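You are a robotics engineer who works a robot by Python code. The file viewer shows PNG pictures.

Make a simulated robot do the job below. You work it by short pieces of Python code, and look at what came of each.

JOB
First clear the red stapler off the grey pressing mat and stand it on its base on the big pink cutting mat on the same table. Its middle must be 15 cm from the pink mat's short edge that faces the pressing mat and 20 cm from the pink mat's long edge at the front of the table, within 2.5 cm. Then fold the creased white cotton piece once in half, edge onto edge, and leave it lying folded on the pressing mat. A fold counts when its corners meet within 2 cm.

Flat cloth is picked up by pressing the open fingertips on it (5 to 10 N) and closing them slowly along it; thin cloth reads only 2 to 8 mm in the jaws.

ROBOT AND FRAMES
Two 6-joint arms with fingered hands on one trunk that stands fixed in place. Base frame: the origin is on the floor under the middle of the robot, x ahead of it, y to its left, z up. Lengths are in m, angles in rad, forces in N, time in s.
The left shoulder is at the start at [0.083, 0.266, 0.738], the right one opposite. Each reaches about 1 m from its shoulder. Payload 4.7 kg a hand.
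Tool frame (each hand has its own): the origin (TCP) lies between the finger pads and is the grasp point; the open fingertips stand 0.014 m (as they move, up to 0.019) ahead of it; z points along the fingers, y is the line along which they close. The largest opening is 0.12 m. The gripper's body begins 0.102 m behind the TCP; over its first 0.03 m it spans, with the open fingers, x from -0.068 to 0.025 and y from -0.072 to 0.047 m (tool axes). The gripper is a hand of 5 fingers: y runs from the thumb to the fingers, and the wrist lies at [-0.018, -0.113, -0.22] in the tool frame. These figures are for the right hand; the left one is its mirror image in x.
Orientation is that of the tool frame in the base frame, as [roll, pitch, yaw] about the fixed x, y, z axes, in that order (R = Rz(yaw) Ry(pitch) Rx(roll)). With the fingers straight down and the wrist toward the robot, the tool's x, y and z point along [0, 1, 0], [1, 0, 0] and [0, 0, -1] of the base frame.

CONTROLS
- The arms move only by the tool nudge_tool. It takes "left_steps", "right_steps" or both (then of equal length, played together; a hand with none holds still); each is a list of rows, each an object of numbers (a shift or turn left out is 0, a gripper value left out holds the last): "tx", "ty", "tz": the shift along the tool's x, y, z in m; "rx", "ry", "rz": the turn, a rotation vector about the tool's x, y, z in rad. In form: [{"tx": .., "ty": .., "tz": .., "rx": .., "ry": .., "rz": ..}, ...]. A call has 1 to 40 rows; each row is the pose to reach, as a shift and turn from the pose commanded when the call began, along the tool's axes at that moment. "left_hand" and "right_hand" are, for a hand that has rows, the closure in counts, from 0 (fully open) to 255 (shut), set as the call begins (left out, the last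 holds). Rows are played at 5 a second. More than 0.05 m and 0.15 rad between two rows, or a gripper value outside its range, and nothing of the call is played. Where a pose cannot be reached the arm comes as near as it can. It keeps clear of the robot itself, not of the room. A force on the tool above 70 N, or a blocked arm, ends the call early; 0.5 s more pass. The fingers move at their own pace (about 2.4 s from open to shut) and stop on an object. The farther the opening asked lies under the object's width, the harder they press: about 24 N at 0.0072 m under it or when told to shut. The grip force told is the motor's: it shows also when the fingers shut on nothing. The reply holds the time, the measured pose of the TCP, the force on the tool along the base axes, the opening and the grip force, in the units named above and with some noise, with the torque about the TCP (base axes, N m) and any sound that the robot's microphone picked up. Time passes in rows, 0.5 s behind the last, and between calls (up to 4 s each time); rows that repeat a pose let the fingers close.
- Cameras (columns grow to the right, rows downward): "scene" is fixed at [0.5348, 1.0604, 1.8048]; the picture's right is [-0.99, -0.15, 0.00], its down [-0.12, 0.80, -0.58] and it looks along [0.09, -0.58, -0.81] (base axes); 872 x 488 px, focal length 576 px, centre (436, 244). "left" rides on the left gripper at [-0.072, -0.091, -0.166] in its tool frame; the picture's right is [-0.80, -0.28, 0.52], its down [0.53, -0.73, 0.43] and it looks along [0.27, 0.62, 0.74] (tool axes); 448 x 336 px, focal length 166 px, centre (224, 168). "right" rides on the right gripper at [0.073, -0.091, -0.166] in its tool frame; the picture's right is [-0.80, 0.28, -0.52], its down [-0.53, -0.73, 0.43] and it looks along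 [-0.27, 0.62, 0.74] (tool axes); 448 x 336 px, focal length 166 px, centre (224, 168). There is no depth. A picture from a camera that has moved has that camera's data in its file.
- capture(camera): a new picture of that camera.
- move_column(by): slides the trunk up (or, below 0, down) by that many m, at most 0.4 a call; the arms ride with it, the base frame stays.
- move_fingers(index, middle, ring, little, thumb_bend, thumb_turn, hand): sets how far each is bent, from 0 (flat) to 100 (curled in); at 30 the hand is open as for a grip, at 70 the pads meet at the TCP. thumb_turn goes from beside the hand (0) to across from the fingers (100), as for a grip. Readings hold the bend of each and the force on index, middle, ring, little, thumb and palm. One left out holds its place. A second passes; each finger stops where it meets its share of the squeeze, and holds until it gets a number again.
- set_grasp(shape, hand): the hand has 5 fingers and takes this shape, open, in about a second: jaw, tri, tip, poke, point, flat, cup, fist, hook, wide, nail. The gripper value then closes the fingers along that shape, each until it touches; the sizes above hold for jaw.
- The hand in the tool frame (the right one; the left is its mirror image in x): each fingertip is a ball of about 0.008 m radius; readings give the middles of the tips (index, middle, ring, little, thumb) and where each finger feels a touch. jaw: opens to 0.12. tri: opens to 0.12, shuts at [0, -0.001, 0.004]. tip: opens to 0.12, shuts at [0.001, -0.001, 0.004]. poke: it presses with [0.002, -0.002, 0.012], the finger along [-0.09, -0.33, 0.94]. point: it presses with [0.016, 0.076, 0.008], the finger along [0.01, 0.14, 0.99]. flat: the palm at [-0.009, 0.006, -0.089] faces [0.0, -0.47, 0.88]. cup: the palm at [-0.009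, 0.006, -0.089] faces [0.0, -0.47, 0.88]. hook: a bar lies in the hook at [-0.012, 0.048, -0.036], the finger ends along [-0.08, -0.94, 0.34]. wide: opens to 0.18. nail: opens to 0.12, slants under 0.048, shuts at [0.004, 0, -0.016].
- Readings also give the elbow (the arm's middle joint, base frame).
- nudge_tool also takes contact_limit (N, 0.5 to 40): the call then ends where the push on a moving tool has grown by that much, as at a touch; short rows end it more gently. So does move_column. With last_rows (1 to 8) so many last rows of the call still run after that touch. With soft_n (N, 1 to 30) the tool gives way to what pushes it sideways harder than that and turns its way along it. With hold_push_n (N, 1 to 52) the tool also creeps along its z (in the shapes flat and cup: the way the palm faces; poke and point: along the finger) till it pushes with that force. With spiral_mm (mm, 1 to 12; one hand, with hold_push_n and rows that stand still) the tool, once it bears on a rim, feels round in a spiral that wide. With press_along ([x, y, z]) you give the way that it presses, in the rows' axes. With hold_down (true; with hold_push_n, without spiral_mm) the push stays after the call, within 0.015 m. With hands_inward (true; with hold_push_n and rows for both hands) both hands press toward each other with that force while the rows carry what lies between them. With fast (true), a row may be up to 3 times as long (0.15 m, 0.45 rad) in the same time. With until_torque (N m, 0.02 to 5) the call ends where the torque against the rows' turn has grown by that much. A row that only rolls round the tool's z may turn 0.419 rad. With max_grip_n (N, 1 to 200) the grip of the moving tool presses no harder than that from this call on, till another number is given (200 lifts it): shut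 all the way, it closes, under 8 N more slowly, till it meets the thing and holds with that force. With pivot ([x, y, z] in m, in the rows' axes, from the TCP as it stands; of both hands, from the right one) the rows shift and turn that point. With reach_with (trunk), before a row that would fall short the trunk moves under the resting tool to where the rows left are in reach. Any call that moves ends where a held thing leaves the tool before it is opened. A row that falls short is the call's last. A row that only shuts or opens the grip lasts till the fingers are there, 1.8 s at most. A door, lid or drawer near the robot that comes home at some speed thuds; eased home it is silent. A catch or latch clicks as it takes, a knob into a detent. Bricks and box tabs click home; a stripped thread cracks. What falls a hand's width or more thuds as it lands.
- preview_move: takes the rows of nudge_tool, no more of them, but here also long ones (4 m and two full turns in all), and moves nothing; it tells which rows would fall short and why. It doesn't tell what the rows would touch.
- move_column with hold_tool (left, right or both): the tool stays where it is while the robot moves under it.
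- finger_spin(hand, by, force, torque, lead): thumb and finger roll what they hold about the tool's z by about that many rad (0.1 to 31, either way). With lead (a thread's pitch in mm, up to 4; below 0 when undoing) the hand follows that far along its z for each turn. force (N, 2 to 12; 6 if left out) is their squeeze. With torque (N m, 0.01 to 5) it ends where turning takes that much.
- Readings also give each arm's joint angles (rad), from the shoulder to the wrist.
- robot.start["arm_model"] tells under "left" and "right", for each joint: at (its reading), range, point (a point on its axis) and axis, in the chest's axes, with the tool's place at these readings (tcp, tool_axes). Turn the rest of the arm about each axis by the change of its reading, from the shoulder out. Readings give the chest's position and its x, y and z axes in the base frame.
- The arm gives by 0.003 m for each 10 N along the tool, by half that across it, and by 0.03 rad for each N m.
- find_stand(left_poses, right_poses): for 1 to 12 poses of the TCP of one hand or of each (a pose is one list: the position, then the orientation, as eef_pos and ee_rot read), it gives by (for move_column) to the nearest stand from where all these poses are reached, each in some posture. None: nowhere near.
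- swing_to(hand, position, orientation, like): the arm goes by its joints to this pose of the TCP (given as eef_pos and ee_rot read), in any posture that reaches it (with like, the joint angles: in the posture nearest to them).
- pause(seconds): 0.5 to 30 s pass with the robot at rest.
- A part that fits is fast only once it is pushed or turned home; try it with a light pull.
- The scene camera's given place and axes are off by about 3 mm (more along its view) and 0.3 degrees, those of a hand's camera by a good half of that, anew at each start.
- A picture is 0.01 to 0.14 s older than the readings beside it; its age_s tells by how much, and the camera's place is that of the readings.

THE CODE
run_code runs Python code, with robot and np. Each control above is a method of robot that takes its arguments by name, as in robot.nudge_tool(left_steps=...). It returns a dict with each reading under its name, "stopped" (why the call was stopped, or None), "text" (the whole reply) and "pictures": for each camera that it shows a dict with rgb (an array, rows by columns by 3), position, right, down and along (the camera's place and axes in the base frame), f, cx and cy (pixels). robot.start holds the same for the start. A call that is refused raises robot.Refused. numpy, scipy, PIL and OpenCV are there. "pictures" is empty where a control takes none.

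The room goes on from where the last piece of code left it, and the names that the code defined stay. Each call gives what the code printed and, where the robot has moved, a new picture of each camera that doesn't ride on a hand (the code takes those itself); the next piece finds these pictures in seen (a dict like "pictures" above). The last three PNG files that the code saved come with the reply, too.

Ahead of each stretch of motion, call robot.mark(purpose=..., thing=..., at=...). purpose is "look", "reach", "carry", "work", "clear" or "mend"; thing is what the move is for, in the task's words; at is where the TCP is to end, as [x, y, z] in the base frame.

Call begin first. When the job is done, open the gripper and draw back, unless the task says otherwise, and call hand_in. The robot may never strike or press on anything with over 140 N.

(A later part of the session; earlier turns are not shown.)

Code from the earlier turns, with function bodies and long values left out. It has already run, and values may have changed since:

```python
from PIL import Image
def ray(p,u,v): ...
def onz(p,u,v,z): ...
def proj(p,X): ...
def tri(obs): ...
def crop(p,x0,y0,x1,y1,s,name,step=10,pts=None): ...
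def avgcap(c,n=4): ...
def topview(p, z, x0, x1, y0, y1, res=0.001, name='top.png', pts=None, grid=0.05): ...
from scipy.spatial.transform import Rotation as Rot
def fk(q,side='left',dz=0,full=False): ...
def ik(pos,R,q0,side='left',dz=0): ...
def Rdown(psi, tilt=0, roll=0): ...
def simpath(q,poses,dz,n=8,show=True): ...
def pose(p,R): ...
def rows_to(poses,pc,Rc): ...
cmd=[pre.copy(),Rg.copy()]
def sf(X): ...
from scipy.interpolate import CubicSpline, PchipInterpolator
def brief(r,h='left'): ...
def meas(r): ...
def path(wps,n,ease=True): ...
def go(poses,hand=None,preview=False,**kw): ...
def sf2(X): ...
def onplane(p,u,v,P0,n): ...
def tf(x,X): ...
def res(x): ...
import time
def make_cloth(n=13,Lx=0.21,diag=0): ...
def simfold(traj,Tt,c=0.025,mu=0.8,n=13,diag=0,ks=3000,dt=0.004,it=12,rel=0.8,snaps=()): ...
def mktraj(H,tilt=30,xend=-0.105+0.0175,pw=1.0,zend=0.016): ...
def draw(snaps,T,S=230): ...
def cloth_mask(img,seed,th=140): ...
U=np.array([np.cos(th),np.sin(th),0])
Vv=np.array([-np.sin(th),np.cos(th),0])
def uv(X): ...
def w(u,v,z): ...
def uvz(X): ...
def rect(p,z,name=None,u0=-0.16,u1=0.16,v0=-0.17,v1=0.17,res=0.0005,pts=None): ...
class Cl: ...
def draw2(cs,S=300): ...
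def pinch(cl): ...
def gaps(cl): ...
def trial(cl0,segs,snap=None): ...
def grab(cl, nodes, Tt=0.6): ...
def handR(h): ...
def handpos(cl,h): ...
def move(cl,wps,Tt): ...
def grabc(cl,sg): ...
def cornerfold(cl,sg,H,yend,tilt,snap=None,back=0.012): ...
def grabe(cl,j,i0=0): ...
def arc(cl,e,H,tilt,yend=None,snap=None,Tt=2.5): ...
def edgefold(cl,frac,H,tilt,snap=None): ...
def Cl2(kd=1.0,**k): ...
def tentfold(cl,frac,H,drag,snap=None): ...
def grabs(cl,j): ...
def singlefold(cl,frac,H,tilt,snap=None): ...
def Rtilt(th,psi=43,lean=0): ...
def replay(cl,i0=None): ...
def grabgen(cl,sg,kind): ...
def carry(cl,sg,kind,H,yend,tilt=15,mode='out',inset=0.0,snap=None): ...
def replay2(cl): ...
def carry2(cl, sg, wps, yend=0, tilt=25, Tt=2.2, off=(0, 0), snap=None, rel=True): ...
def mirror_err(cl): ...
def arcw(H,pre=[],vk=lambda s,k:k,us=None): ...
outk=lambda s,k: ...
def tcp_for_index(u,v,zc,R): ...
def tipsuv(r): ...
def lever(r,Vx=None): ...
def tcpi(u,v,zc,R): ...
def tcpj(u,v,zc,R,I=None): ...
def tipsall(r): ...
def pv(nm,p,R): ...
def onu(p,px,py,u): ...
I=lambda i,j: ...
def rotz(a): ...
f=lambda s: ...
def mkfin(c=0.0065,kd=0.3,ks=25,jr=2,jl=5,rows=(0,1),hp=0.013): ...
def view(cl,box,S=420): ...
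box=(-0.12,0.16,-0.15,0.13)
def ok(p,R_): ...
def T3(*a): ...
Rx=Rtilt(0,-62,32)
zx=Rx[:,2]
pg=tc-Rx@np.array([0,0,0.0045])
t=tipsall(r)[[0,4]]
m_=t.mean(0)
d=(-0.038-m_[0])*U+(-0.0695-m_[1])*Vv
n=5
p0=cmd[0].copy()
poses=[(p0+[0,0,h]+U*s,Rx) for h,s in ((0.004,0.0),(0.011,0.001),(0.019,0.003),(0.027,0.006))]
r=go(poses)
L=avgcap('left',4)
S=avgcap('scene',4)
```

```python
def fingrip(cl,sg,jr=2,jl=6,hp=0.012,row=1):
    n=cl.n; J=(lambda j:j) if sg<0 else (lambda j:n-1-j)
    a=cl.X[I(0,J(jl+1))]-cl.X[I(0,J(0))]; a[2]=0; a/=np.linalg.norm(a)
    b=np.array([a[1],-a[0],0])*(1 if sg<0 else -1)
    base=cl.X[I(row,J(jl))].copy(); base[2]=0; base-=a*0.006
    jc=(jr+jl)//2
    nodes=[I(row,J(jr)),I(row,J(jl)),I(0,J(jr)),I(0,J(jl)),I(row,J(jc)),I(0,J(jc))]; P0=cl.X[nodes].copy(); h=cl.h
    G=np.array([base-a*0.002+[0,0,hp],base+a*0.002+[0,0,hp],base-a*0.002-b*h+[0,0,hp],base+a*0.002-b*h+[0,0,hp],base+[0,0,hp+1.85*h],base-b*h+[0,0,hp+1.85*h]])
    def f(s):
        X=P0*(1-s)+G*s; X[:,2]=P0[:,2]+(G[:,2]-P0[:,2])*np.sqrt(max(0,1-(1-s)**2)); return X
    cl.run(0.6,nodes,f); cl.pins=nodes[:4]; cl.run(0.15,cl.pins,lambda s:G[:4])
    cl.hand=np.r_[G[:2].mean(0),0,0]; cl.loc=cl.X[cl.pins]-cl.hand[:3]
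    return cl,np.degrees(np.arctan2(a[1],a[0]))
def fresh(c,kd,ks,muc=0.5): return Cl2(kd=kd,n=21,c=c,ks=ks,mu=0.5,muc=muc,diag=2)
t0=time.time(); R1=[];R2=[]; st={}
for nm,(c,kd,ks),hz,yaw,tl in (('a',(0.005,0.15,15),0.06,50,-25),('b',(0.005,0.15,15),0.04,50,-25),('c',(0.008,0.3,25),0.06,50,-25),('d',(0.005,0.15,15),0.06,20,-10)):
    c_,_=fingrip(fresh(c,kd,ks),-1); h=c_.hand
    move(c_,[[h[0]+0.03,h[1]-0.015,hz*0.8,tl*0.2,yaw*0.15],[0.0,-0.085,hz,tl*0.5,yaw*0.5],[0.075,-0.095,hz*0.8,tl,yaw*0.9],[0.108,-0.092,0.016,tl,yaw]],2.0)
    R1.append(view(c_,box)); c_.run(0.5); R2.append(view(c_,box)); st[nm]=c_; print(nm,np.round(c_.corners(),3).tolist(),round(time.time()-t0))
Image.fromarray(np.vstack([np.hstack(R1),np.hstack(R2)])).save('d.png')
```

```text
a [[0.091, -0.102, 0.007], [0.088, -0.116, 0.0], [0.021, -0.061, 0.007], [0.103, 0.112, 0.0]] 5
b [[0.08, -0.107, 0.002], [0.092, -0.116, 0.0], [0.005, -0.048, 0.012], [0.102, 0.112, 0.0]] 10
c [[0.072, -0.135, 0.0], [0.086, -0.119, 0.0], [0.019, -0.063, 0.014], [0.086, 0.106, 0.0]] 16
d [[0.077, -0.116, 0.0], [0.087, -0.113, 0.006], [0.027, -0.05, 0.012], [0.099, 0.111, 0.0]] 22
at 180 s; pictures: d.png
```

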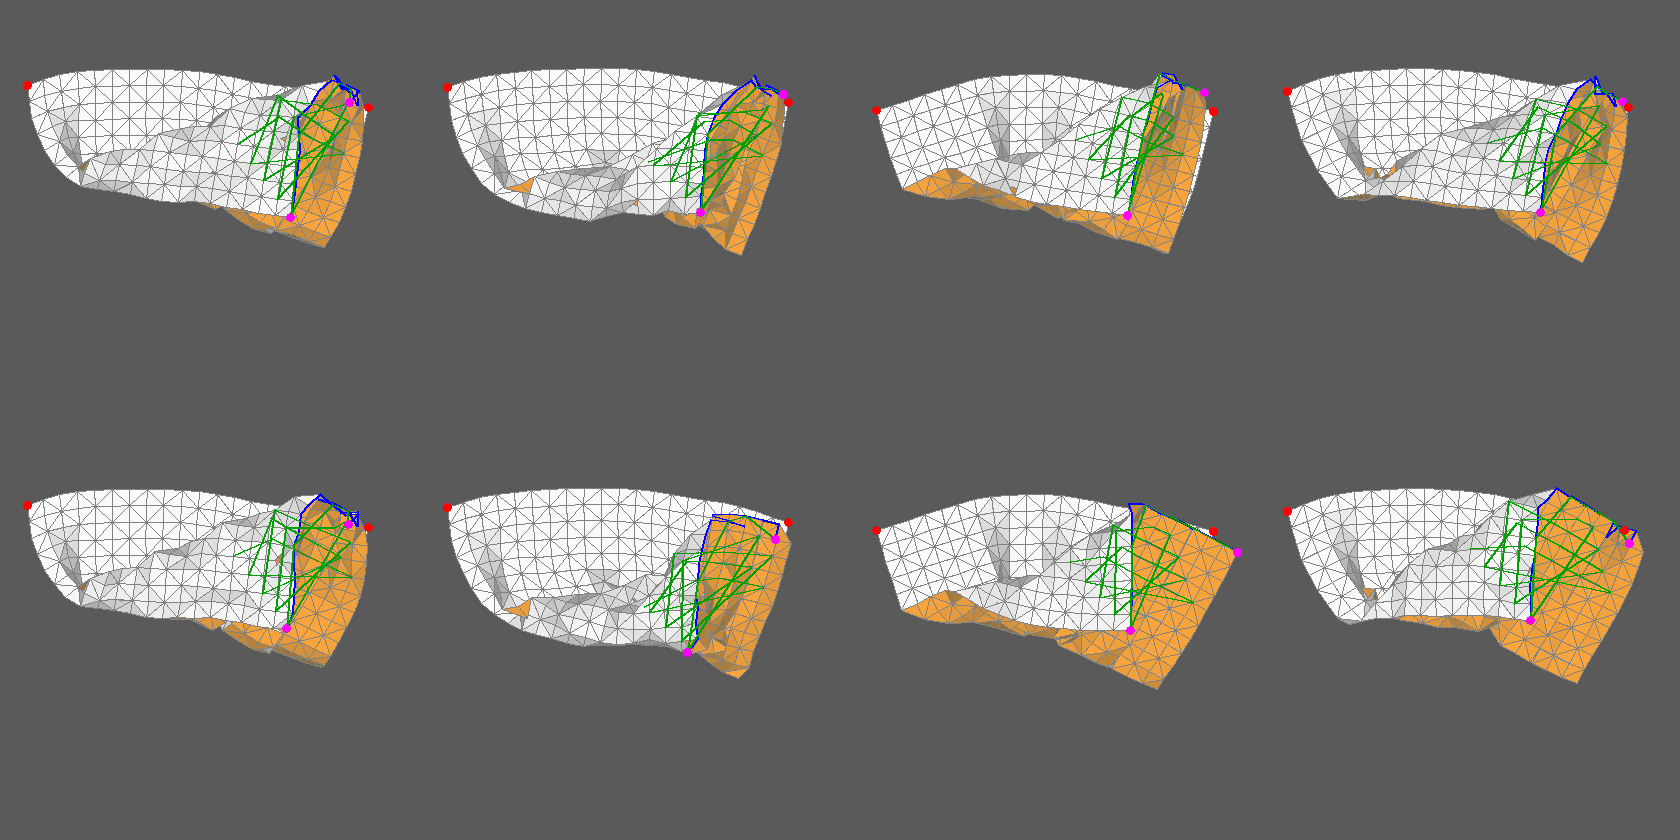

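```python
I=lambda i,j:i*21+j
t0=time.time(); R1=[];R2=[]; st={}
for nm,(c,kd,ks),hz,yaw,tl in (('a',(0.005,0.15,15),0.06,50,-25),('b',(0.005,0.15,15),0.04,50,-25),('c',(0.008,0.3,25),0.06,50,-25),('d',(0.005,0.15,15),0.06,20,-10)):
    c_,_=fingrip(fresh(c,kd,ks),-1); h=c_.hand
    move(c_,[[h[0]+0.03,h[1]-0.015,hz*0.8,tl*0.2,yaw*0.15],[0.0,-0.085,hz,tl*0.5,yaw*0.5],[0.075,-0.095,hz*0.8,tl,yaw*0.9],[0.108,-0.092,0.016,tl,yaw]],2.0)
    R1.append(view(c_,box)); c_.run(0.5); R2.append(view(c_,box)); st[nm]=c_; print(nm,np.round(c_.corners(),3).tolist(),round(time.time()-t0))
Image.fromarray(np.vstack([np.hstack(R1),np.hstack(R2)])).save('d.png')
```

```text
a [[0.084, -0.102, 0.008], [0.112, -0.113, 0.0], [-0.04, -0.029, 0.0], [0.107, 0.114, 0.0]] 4
b [[0.111, -0.108, 0.003], [0.112, -0.113, 0.0], [-0.046, -0.033, 0.0], [0.104, 0.114, 0.0]] 8
c [[0.094, -0.099, 0.007], [0.116, -0.116, 0.0], [-0.025, -0.017, 0.0], [0.109, 0.113, 0.0]] 13
d [[0.093, -0.118, 0.0], [0.112, -0.113, 0.0], [-0.04, -0.028, 0.0], [0.108, 0.114, 0.0]] 17
at 180 s; pictures: d.png
```

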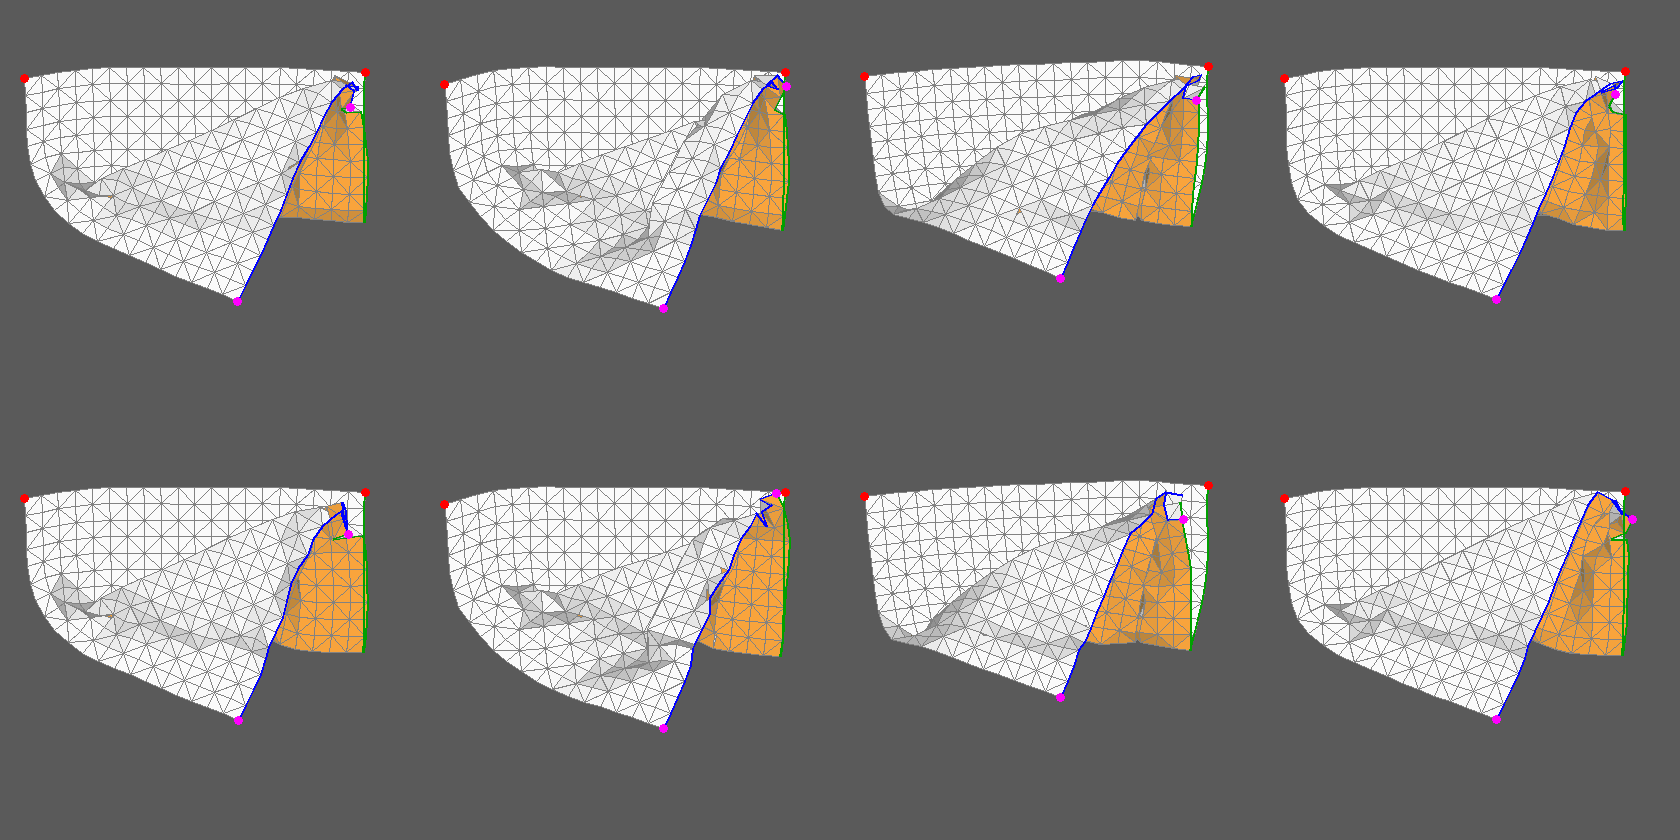

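```python
Rc1=Rtilt(0,-18,12)
wps=[(w(-0.012,-0.083,0.917),Rtilt(0,-56,29)),(w(0.04,-0.096,0.926),Rtilt(0,-42,23)),(w(0.095,-0.104,0.921),Rtilt(0,-27,16)),(w(0.132,-0.106,0.908),Rc1)]
poses=path(wps,18)
go(poses,preview=True)
r=go(poses)
print(r['stopped'],tipsall(r)[[0,4]],r['left_finger_force'])
L=avgcap('left',6); S=avgcap('scene',6)
crop(L,160,140,340,300,7,'l.png')
crop(S,290,300,520,488,5,'s.png')
```

```text
every row is in reach
left fingertips at the last pose, as now bent (base frame): [[0.773, 0.736, 0.902], [0.762, 0.738, 0.973], [0.765, 0.754, 0.986], [0.767, 0.767, 0.996], [0.759, 0.743, 0.904]]
None [[ 0.137 -0.115  0.904]
 [ 0.129 -0.101  0.906]] 3.2
at 184 s; pictures: scene, l.png, s.png
```

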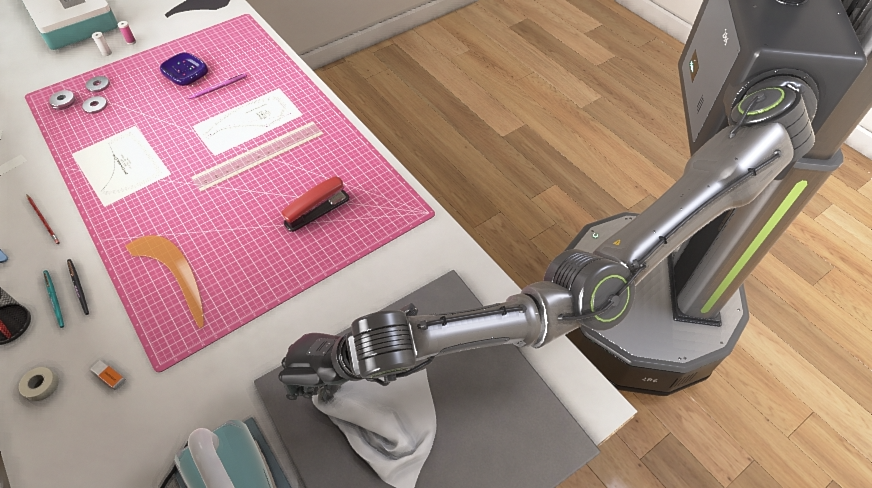

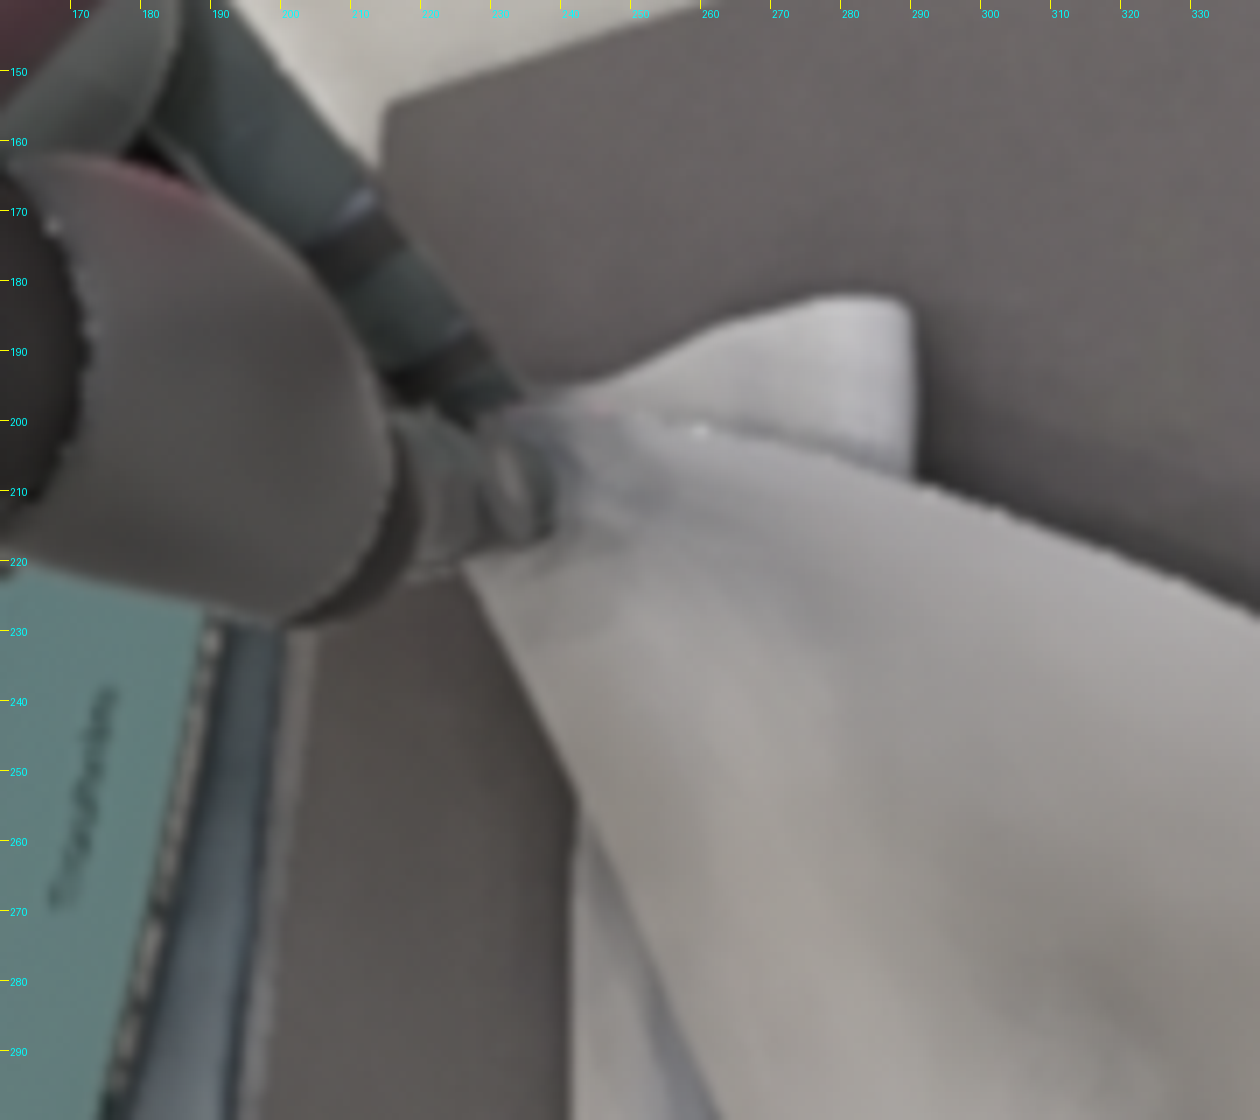

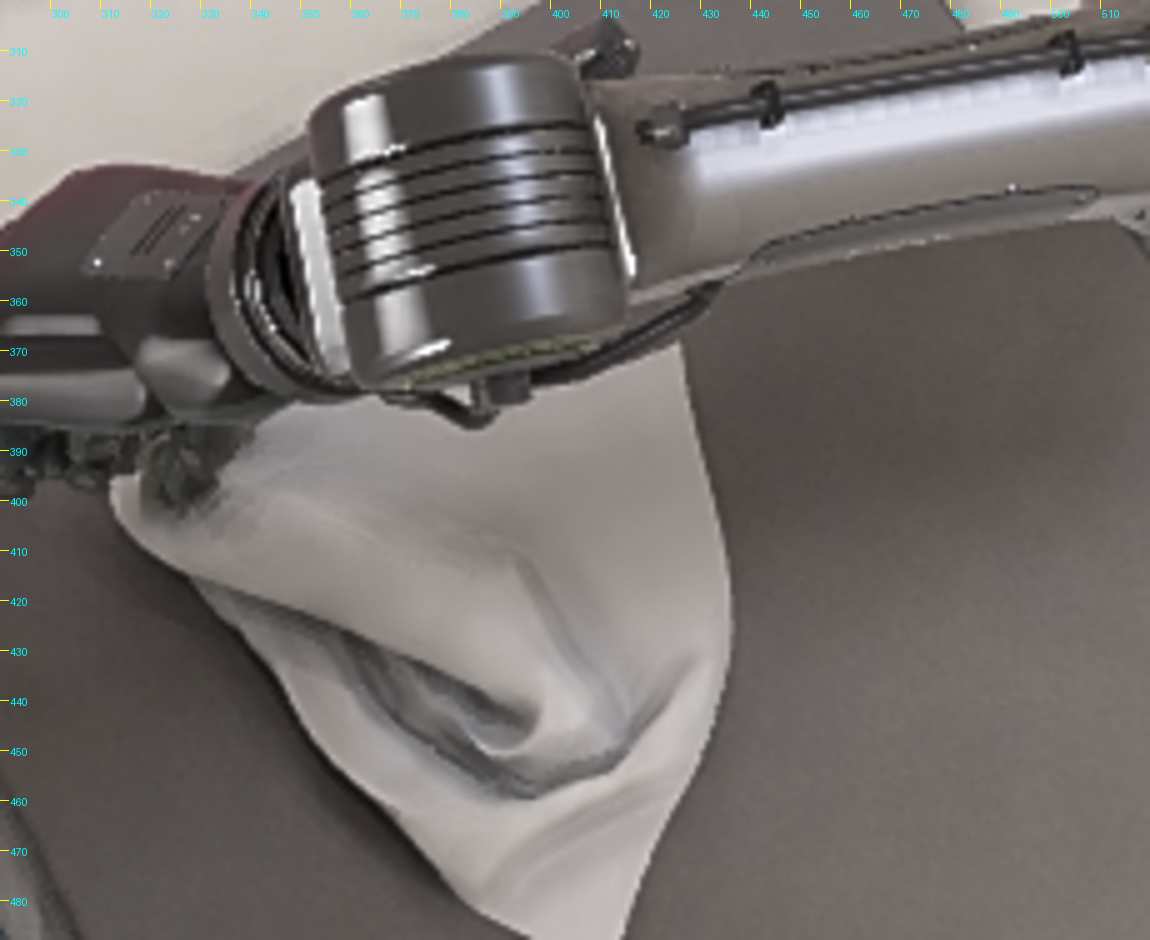

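```python
a=rect(S,0.863,None,u0=-0.08,u1=0.2,v0=-0.17,v1=0.13,res=0.0004)
b=rect(L,0.863,None,u0=-0.08,u1=0.2,v0=-0.17,v1=0.13,res=0.0004)
Image.fromarray(np.hstack([a,b])).save('r.png')
crop(L,140,100,448,336,4,'l.png',step=20)
crop(L,205,178,275,228,18,'l2.png',step=5,pts=[proj(L,w(0.148,-0.121,0.863)[None])[0]])
```

```text
at 184 s; pictures: r.png, l.png, l2.png
```

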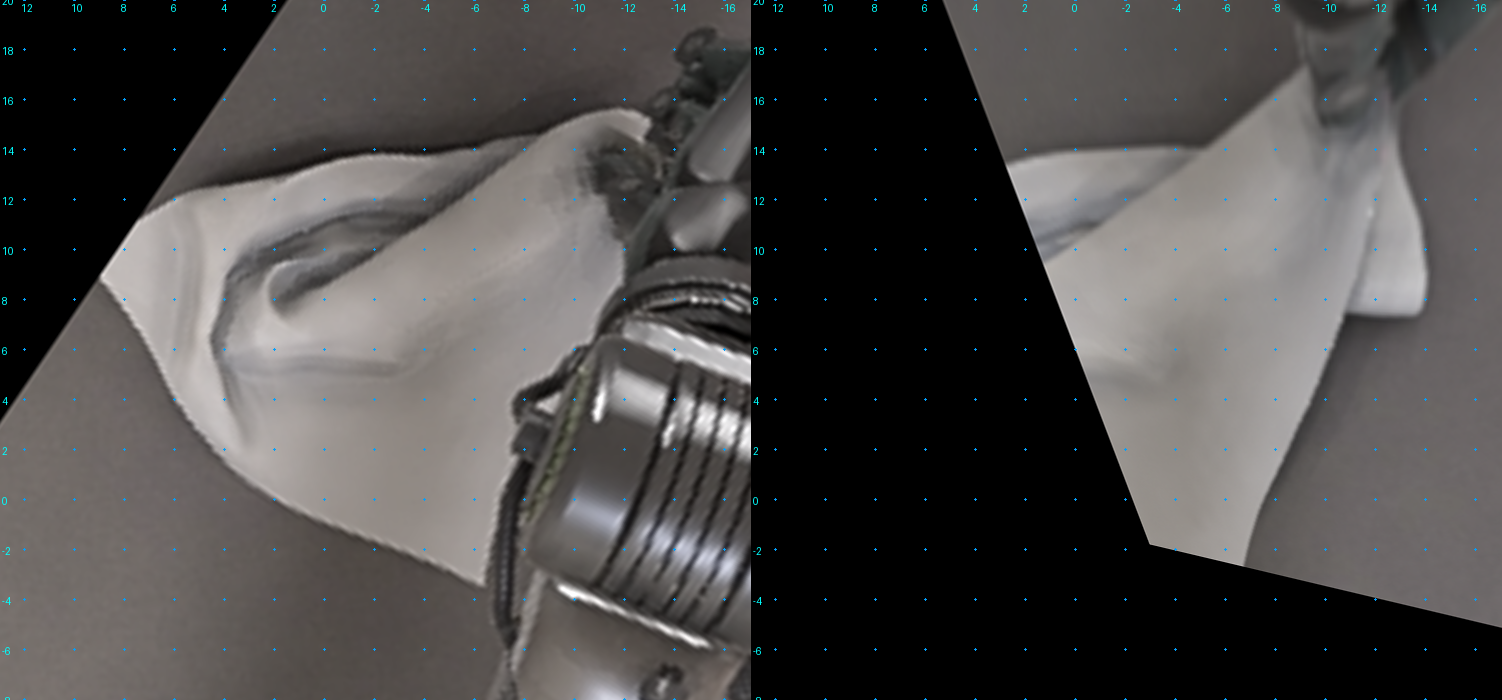

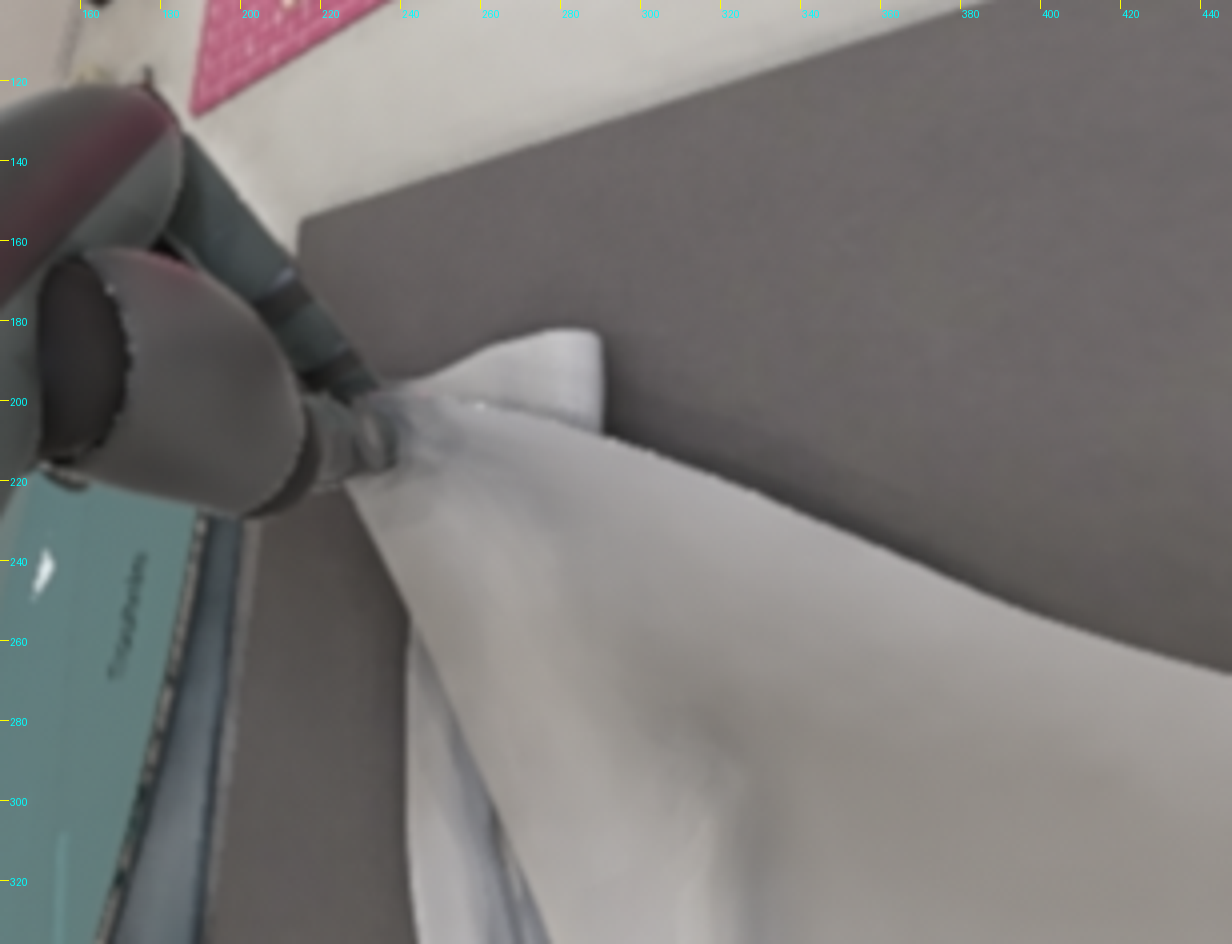

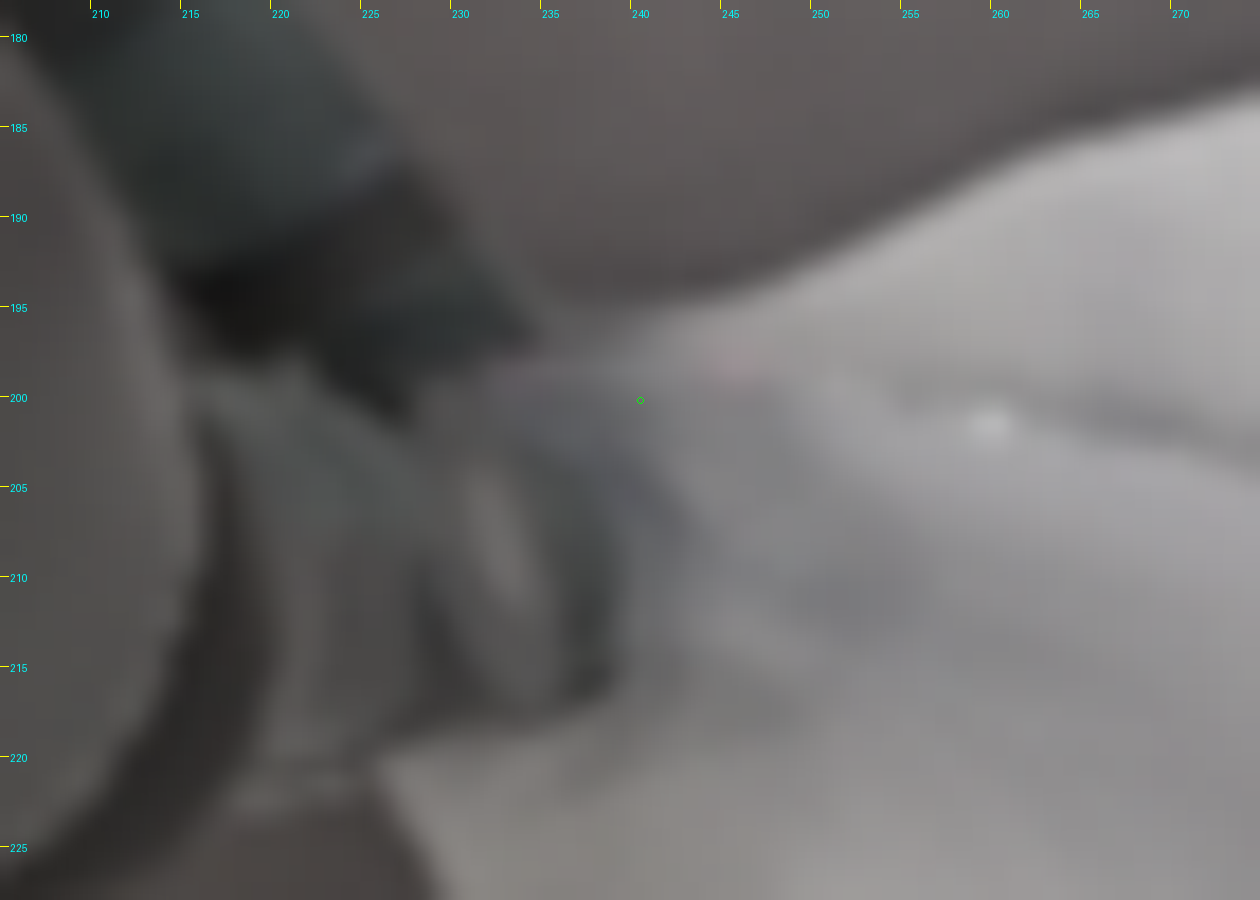

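```python
for nm,p in (('back',w(0.05,-0.11,0.955)),('rel',w(0.128,-0.112,0.903))):
    print(nm)
    for th in (-15,0,15):
        for ln in (-35,-50,-60):
            print(' th',th,'lean',ln,[(ps,ok(p,Rtilt(th,ps,ln))) for ps in (15,30,43,60,75)])
B_=np.array([U,Vv,[0,0,1.]])
def move3(cl,wps,Tt):
    # wps: (uvz in model frame, base-frame tool R); cl.Rh current tool R, cl.Rp tool R at pick-up
    ps=np.array([cl.hand[:3]]+[x[0] for x in wps],float); Rs=Rot.from_matrix([cl.Rh]+[x[1] for x in wps])
    d=np.linalg.norm(np.diff(ps,axis=0),axis=1)+0.05*np.array([(Rs[i+1]*Rs[i].inv()).magnitude() for i in range(len(ps)-1)])+1e-6
    s=np.r_[0,np.cumsum(d)]/d.sum(); f_=PchipInterpolator(s,ps); rv=PchipInterpolator(s,(Rs[0].inv()*Rs).as_rotvec())
    tab=[]
    for x in np.linspace(0,1,101):
        y=0.25*x+0.75*(0.5-0.5*np.cos(np.pi*x)); Rr_=B_@(Rs[0]*Rot.from_rotvec(rv(y))).as_matrix()@cl.Rp.T@B_.T
        tab.append(f_(y)+cl.loc@Rr_.T)
    tab=np.array(tab)
    def f(s):
        x=s*100; i=min(int(x),99); return tab[i]+(tab[i+1]-tab[i])*(x-i)
    cl.run(Tt,cl.pins,f); cl.hand=np.r_[ps[-1],0,0]; cl.Rh=wps[-1][1]
def M(u,v,z): return np.array([u-0.036,v+0.008,z-0.862])
t0=time.time(); R1=[];R2=[];R3=[]; held={}
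for nm,(c,kd,ks) in (('a',(0.005,0.15,15)),('b',(0.007,0.15,15)),('c',(0.009,0.3,25))):
    c_,_=fingrip(fresh(c,kd,ks),-1); c_.Rp=c_.Rh=Rtilt(0,-47,32)
    move3(c_,[(M(-0.03,-0.07,0.90),Rtilt(0,-62,32)),(M(0.04,-0.096,0.922),Rtilt(0,-42,23)),(M(0.095,-0.104,0.917),Rtilt(0,-27,16)),(M(0.132,-0.106,0.904),Rc1)],2.0)
    held[nm]=c_.copy(); R1.append(view(c_,box))
    move3(c_,[(M(0.10,-0.108,0.945),Rtilt(0,10,-15)),(M(0.05,-0.11,0.955),Rtilt(0,43,-50))],1.5)
    move3(c_,[(M(0.095,-0.112,0.935),Rtilt(0,43,-50)),(M(0.128,-0.112,0.902),Rtilt(0,43,-50))],1.2)
    R2.append(view(c_,box)); c_.run(0.6); R3.append(view(c_,box)); st[nm]=c_; print(nm,np.round(c_.corners(),3).tolist(),round(time.time()-t0))
Image.fromarray(np.vstack([np.hstack(R1),np.hstack(R2),np.hstack(R3)])).save('d.png')
```

```text
back
 th -15 lean -35 [(15, 'OK '), (30, 'OK '), (43, 'OK '), (60, 'OK '), (75, 'OK ')]
 th -15 lean -50 [(15, ' 62'), (30, 'OK '), (43, 'OK '), (60, 'OK '), (75, 'OK ')]
 th -15 lean -60 [(15, ' 71'), (30, 'OK '), (43, 'OK '), (60, 'OK '), (75, 'OK ')]
 th 0 lean -35 [(15, 'OK '), (30, 'OK '), (43, 'OK '), (60, 'OK '), (75, 'OK ')]
 th 0 lean -50 [(15, 'OK '), (30, 'OK '), (43, 'OK '), (60, 'OK '), (75, 'OK ')]
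 th 0 lean -60 [(15, ' 55'), (30, 'OK '), (43, 'OK '), (60, 'OK '), (75, 'OK ')]
 th 15 lean -35 [(15, 'OK '), (30, 'OK '), (43, 'OK '), (60, 'OK '), (75, 'OK ')]
 th 15 lean -50 [(15, 'OK '), (30, 'OK '), (43, 'OK '), (60, 'OK '), (75, 'OK ')]
 th 15 lean -60 [(15, 'OK '), (30, 'OK '), (43, 'OK '), (60, 'OK '), (75, 'OK ')]
rel
 th -15 lean -35 [(15, '  6'), (30, '  6'), (43, 'OK '), (60, 'OK '), (75, 'OK ')]
 th -15 lean -50 [(15, '  7'), (30, '  6'), (43, '  5'), (60, 'OK '), (75, 'OK ')]
 th -15 lean -60 [(15, '  7'), (30, '  6'), (43, '  6'), (60, 'OK '), (75, 'OK ')]
 th 0 lean -35 [(15, '  6'), (30, 'OK '), (43, 'OK '), (60, 'OK '), (75, 'OK ')]
 th 0 lean -50 [(15, '  6'), (30, '  5'), (43, 'OK '), (60, 'OK '), (75, 'OK ')]
 th 0 lean -60 [(15, '  7'), (30, '  6'), (43, 'OK '), (60, 'OK '), (75, 'OK ')]
 th 15 lean -35 [(15, 'OK '), (30, 'OK '), (43, 'OK '), (60, 'OK '), (75, 'OK ')]
 th 15 lean -50 [(15, '  6'), (30, 'OK '), (43, 'OK '), (60, 'OK '), (75, 'OK ')]
 th 15 lean -60 [(15, '  6'), (30, '  3'), (43, 'OK '), (60, 'OK '), (75, 'OK ')]
a [[0.114, -0.108, 0.0], [0.111, -0.111, 0.006], [-0.023, -0.01, 0.0], [0.112, 0.113, 0.0]] 7
b [[0.109, -0.127, -0.0], [0.112, -0.114, 0.0], [-0.044, -0.021, 0.0], [0.108, 0.114, 0.0]] 16
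c [[0.091, -0.125, 0.003], [0.119, -0.119, 0.0], [-0.045, -0.035, 0.0], [0.103, 0.109, 0.0]] 26
at 184 s; pictures: scene, d.png
```

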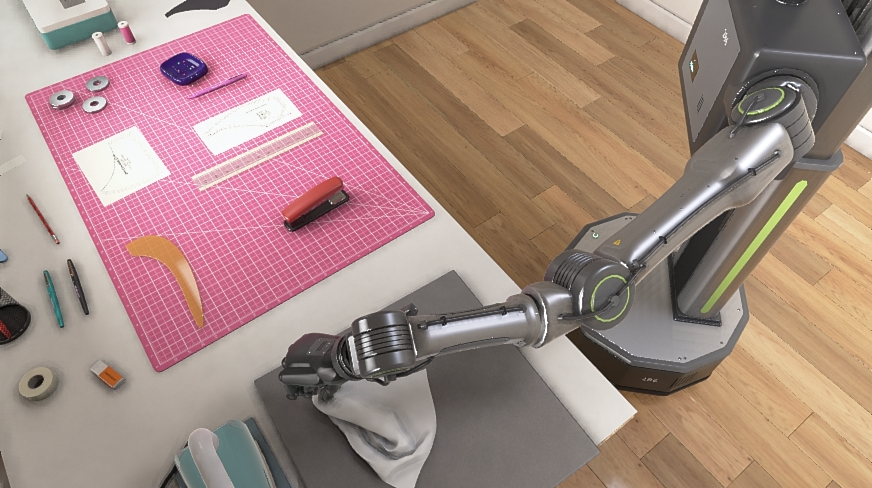

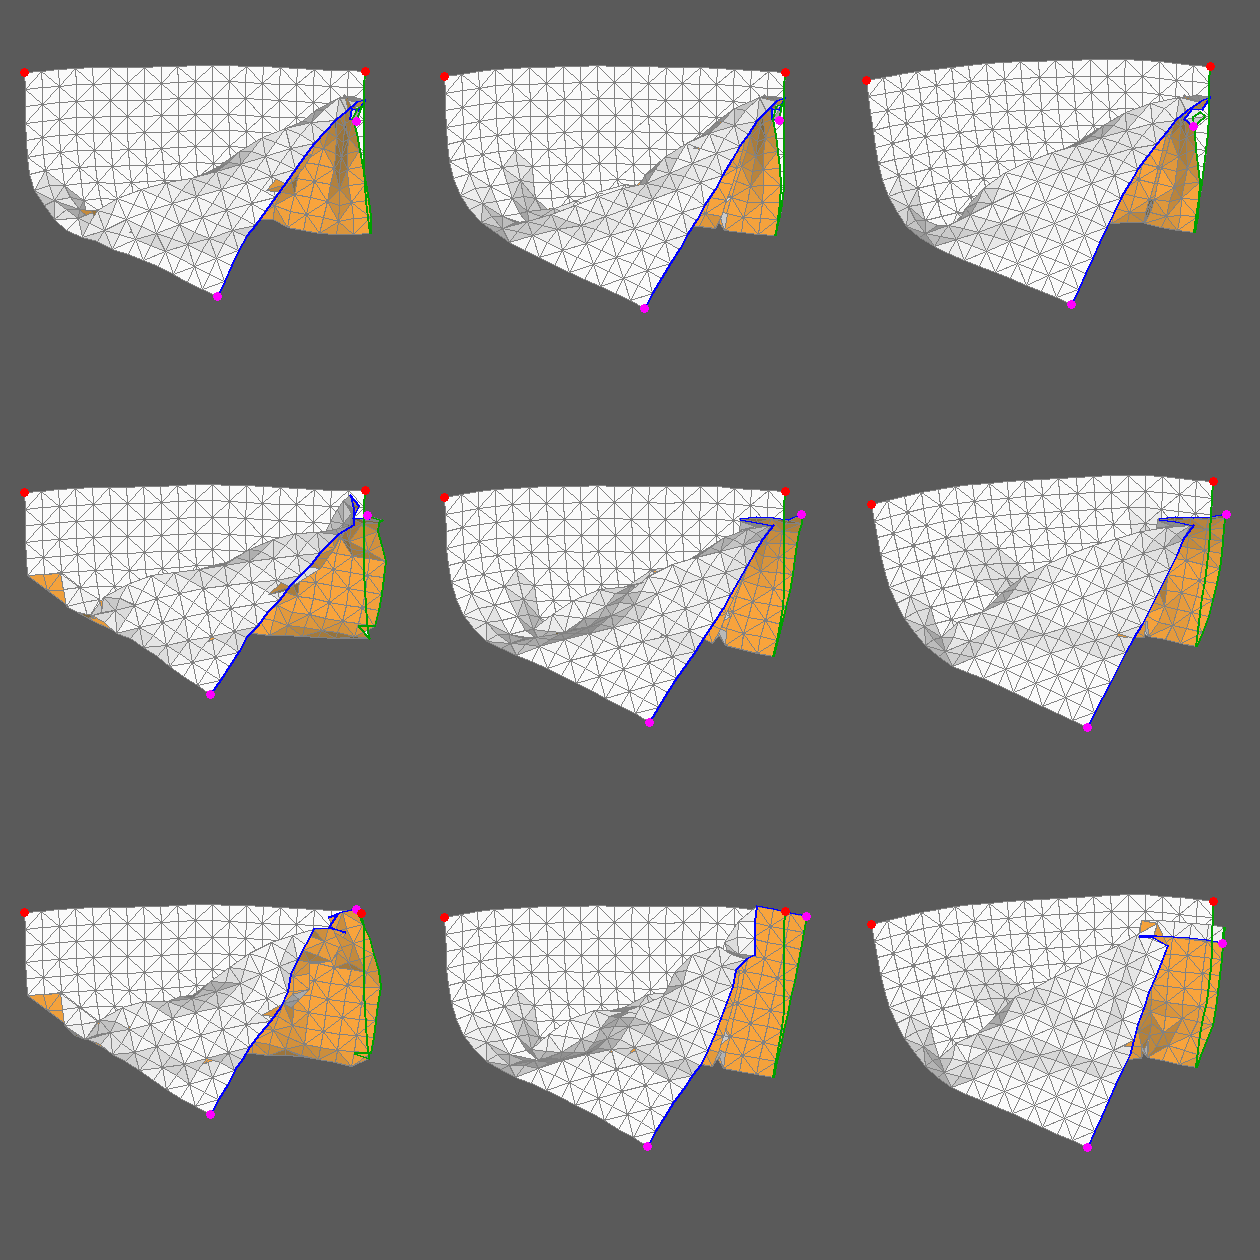

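```python
Rh1=Rtilt(0,46,-50)
robot.mark(purpose='mend',thing='white cotton piece (untwist the held corner)',at=[float(x) for x in w(0.05,-0.112,0.952)])
wps=[(w(0.105,-0.108,0.94),Rtilt(0,8,-12)),(w(0.05,-0.112,0.952),Rh1)]
poses=path(wps,20)
go(poses,preview=True)
r=go(poses)
print(r['stopped'],tipsall(r),r['left_finger_force'])
L=avgcap('left',6); S=avgcap('scene',6)
crop(L,160,130,340,290,7,'l.png')
crop(S,290,300,520,488,5,'s.png')
```

```text
every row is in reach
left fingertips at the last pose, as now bent (base frame): [[0.72, 0.68, 0.95], [0.668, 0.715, 0.985], [0.652, 0.726, 0.976], [0.641, 0.734, 0.97], [0.707, 0.67, 0.949]]
None [[ 0.057 -0.116  0.952]
 [ 0.044 -0.055  0.986]
 [ 0.04  -0.036  0.978]
 [ 0.036 -0.023  0.971]
 [ 0.041 -0.116  0.951]] 3.2
at 190 s; pictures: scene, l.png, s.png
```

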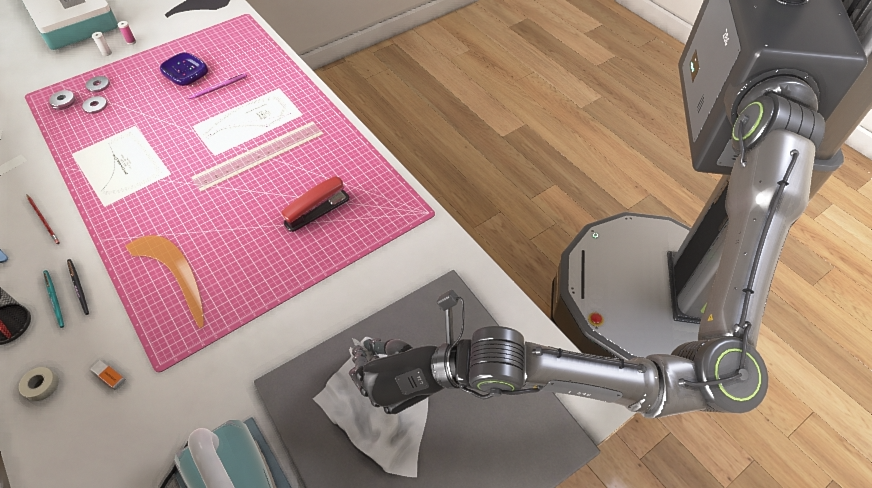

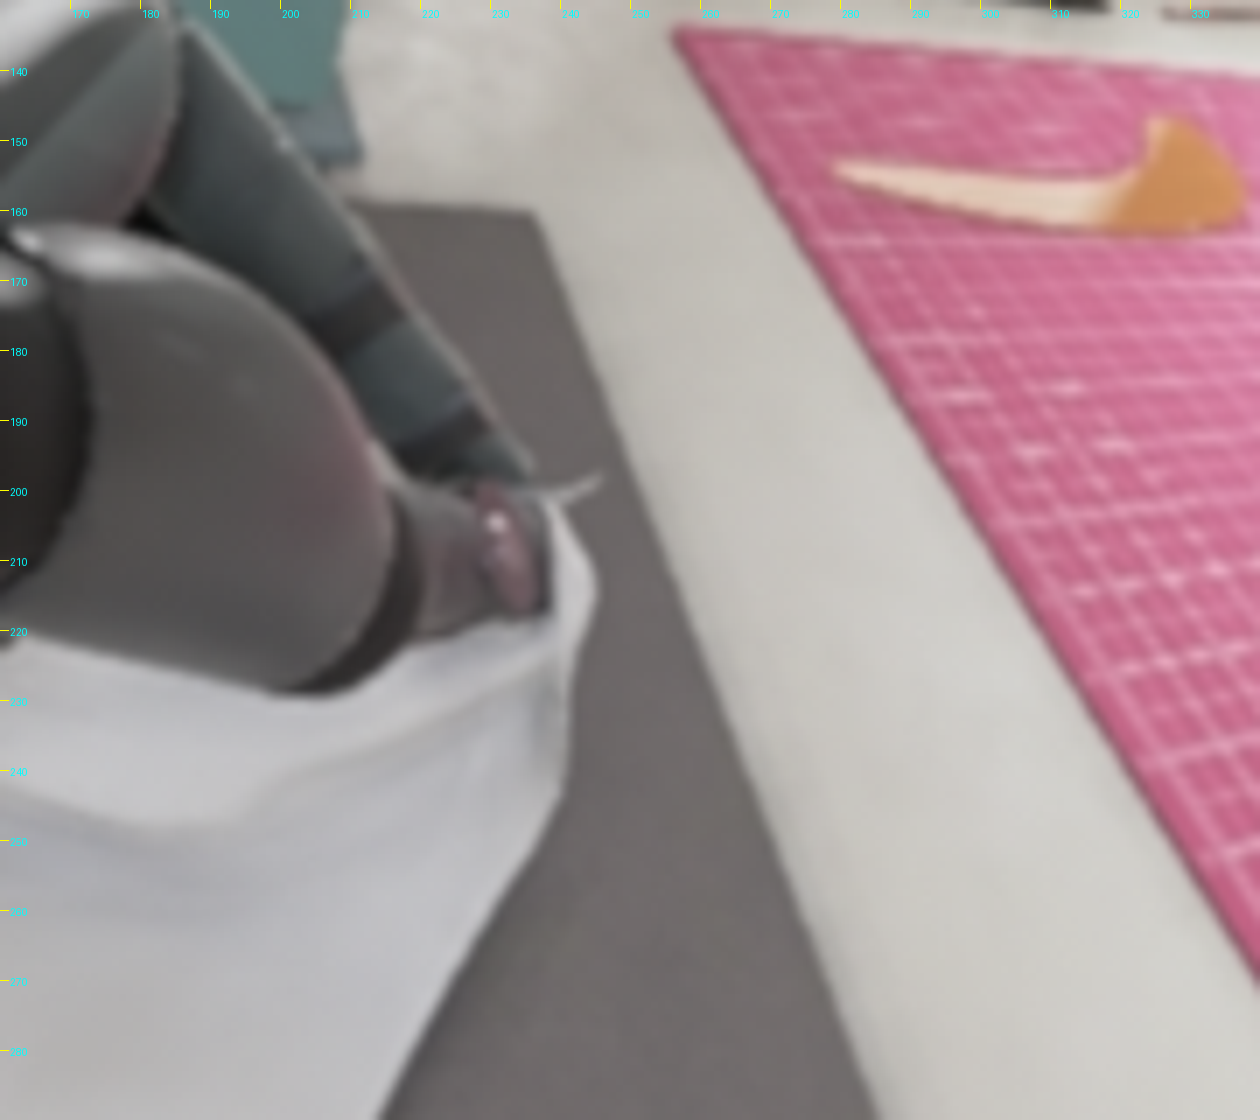

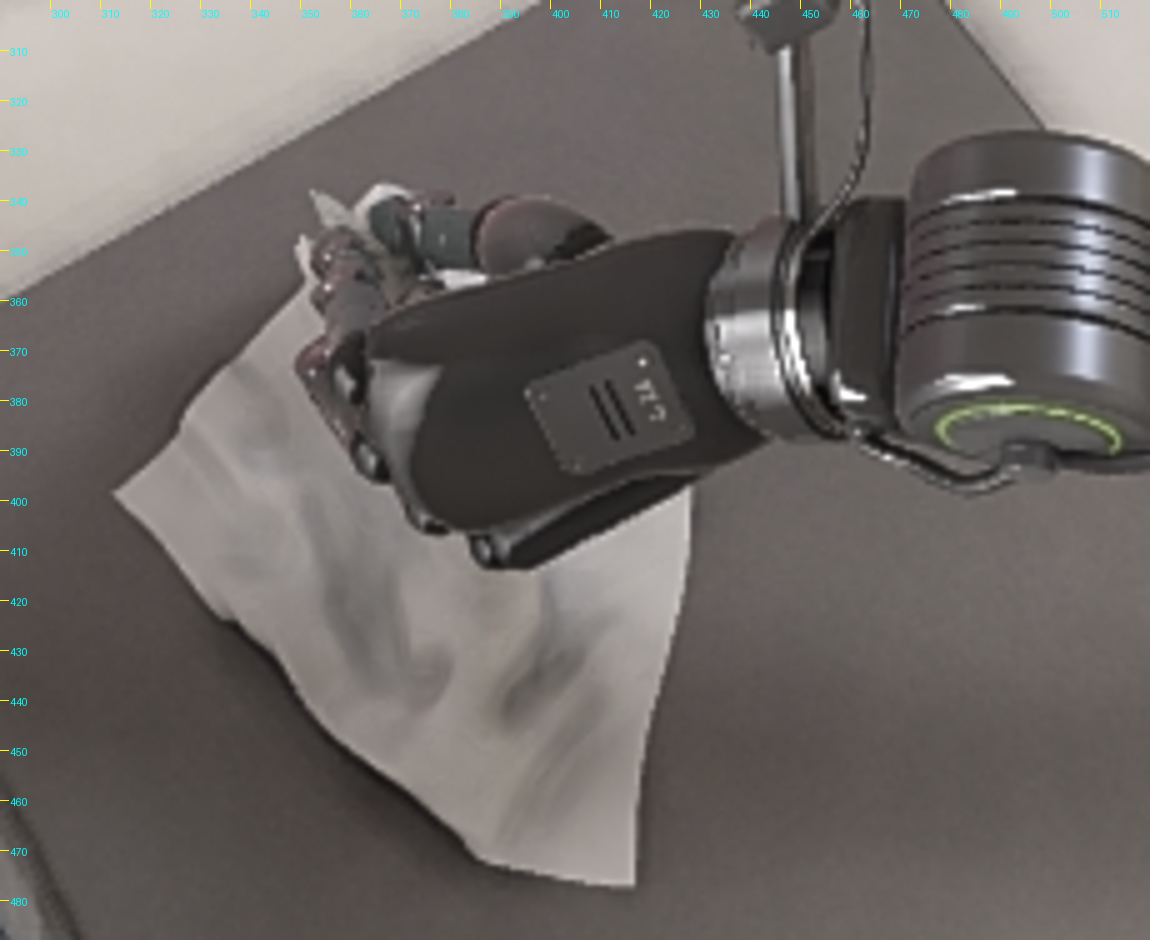

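```python
print('c2',uvz(onz(S,312.3,398.5,0.863)),'c4',uvz(onz(S,417,477,0.863)))
print('tip',T3((S,352,337.5),(L,246,197.5)))
print('pinch',tipsall(r)[[0,4]].mean(0))
a=rect(S,0.863,None,u0=-0.08,u1=0.2,v0=-0.19,v1=0.11,res=0.0004)
b=rect(L,0.863,None,u0=-0.08,u1=0.2,v0=-0.19,v1=0.11,res=0.0004)
Image.fromarray(np.hstack([a,b])).save('r.png')
crop(S,335,325,395,375,20,'s.png',step=5)
crop(L,60,130,340,336,4,'l.png',step=20)
```

```text
c2 [ 0.154 -0.126  0.863] c4 [0.077 0.079 0.863]
tip (array([ 0.056, -0.141,  0.954]), array([[ 0.1,  0.2],
       [ 0.3, -0.1]]))
pinch [ 0.049 -0.116  0.951]
at 190 s; pictures: r.png, s.png, l.png
```

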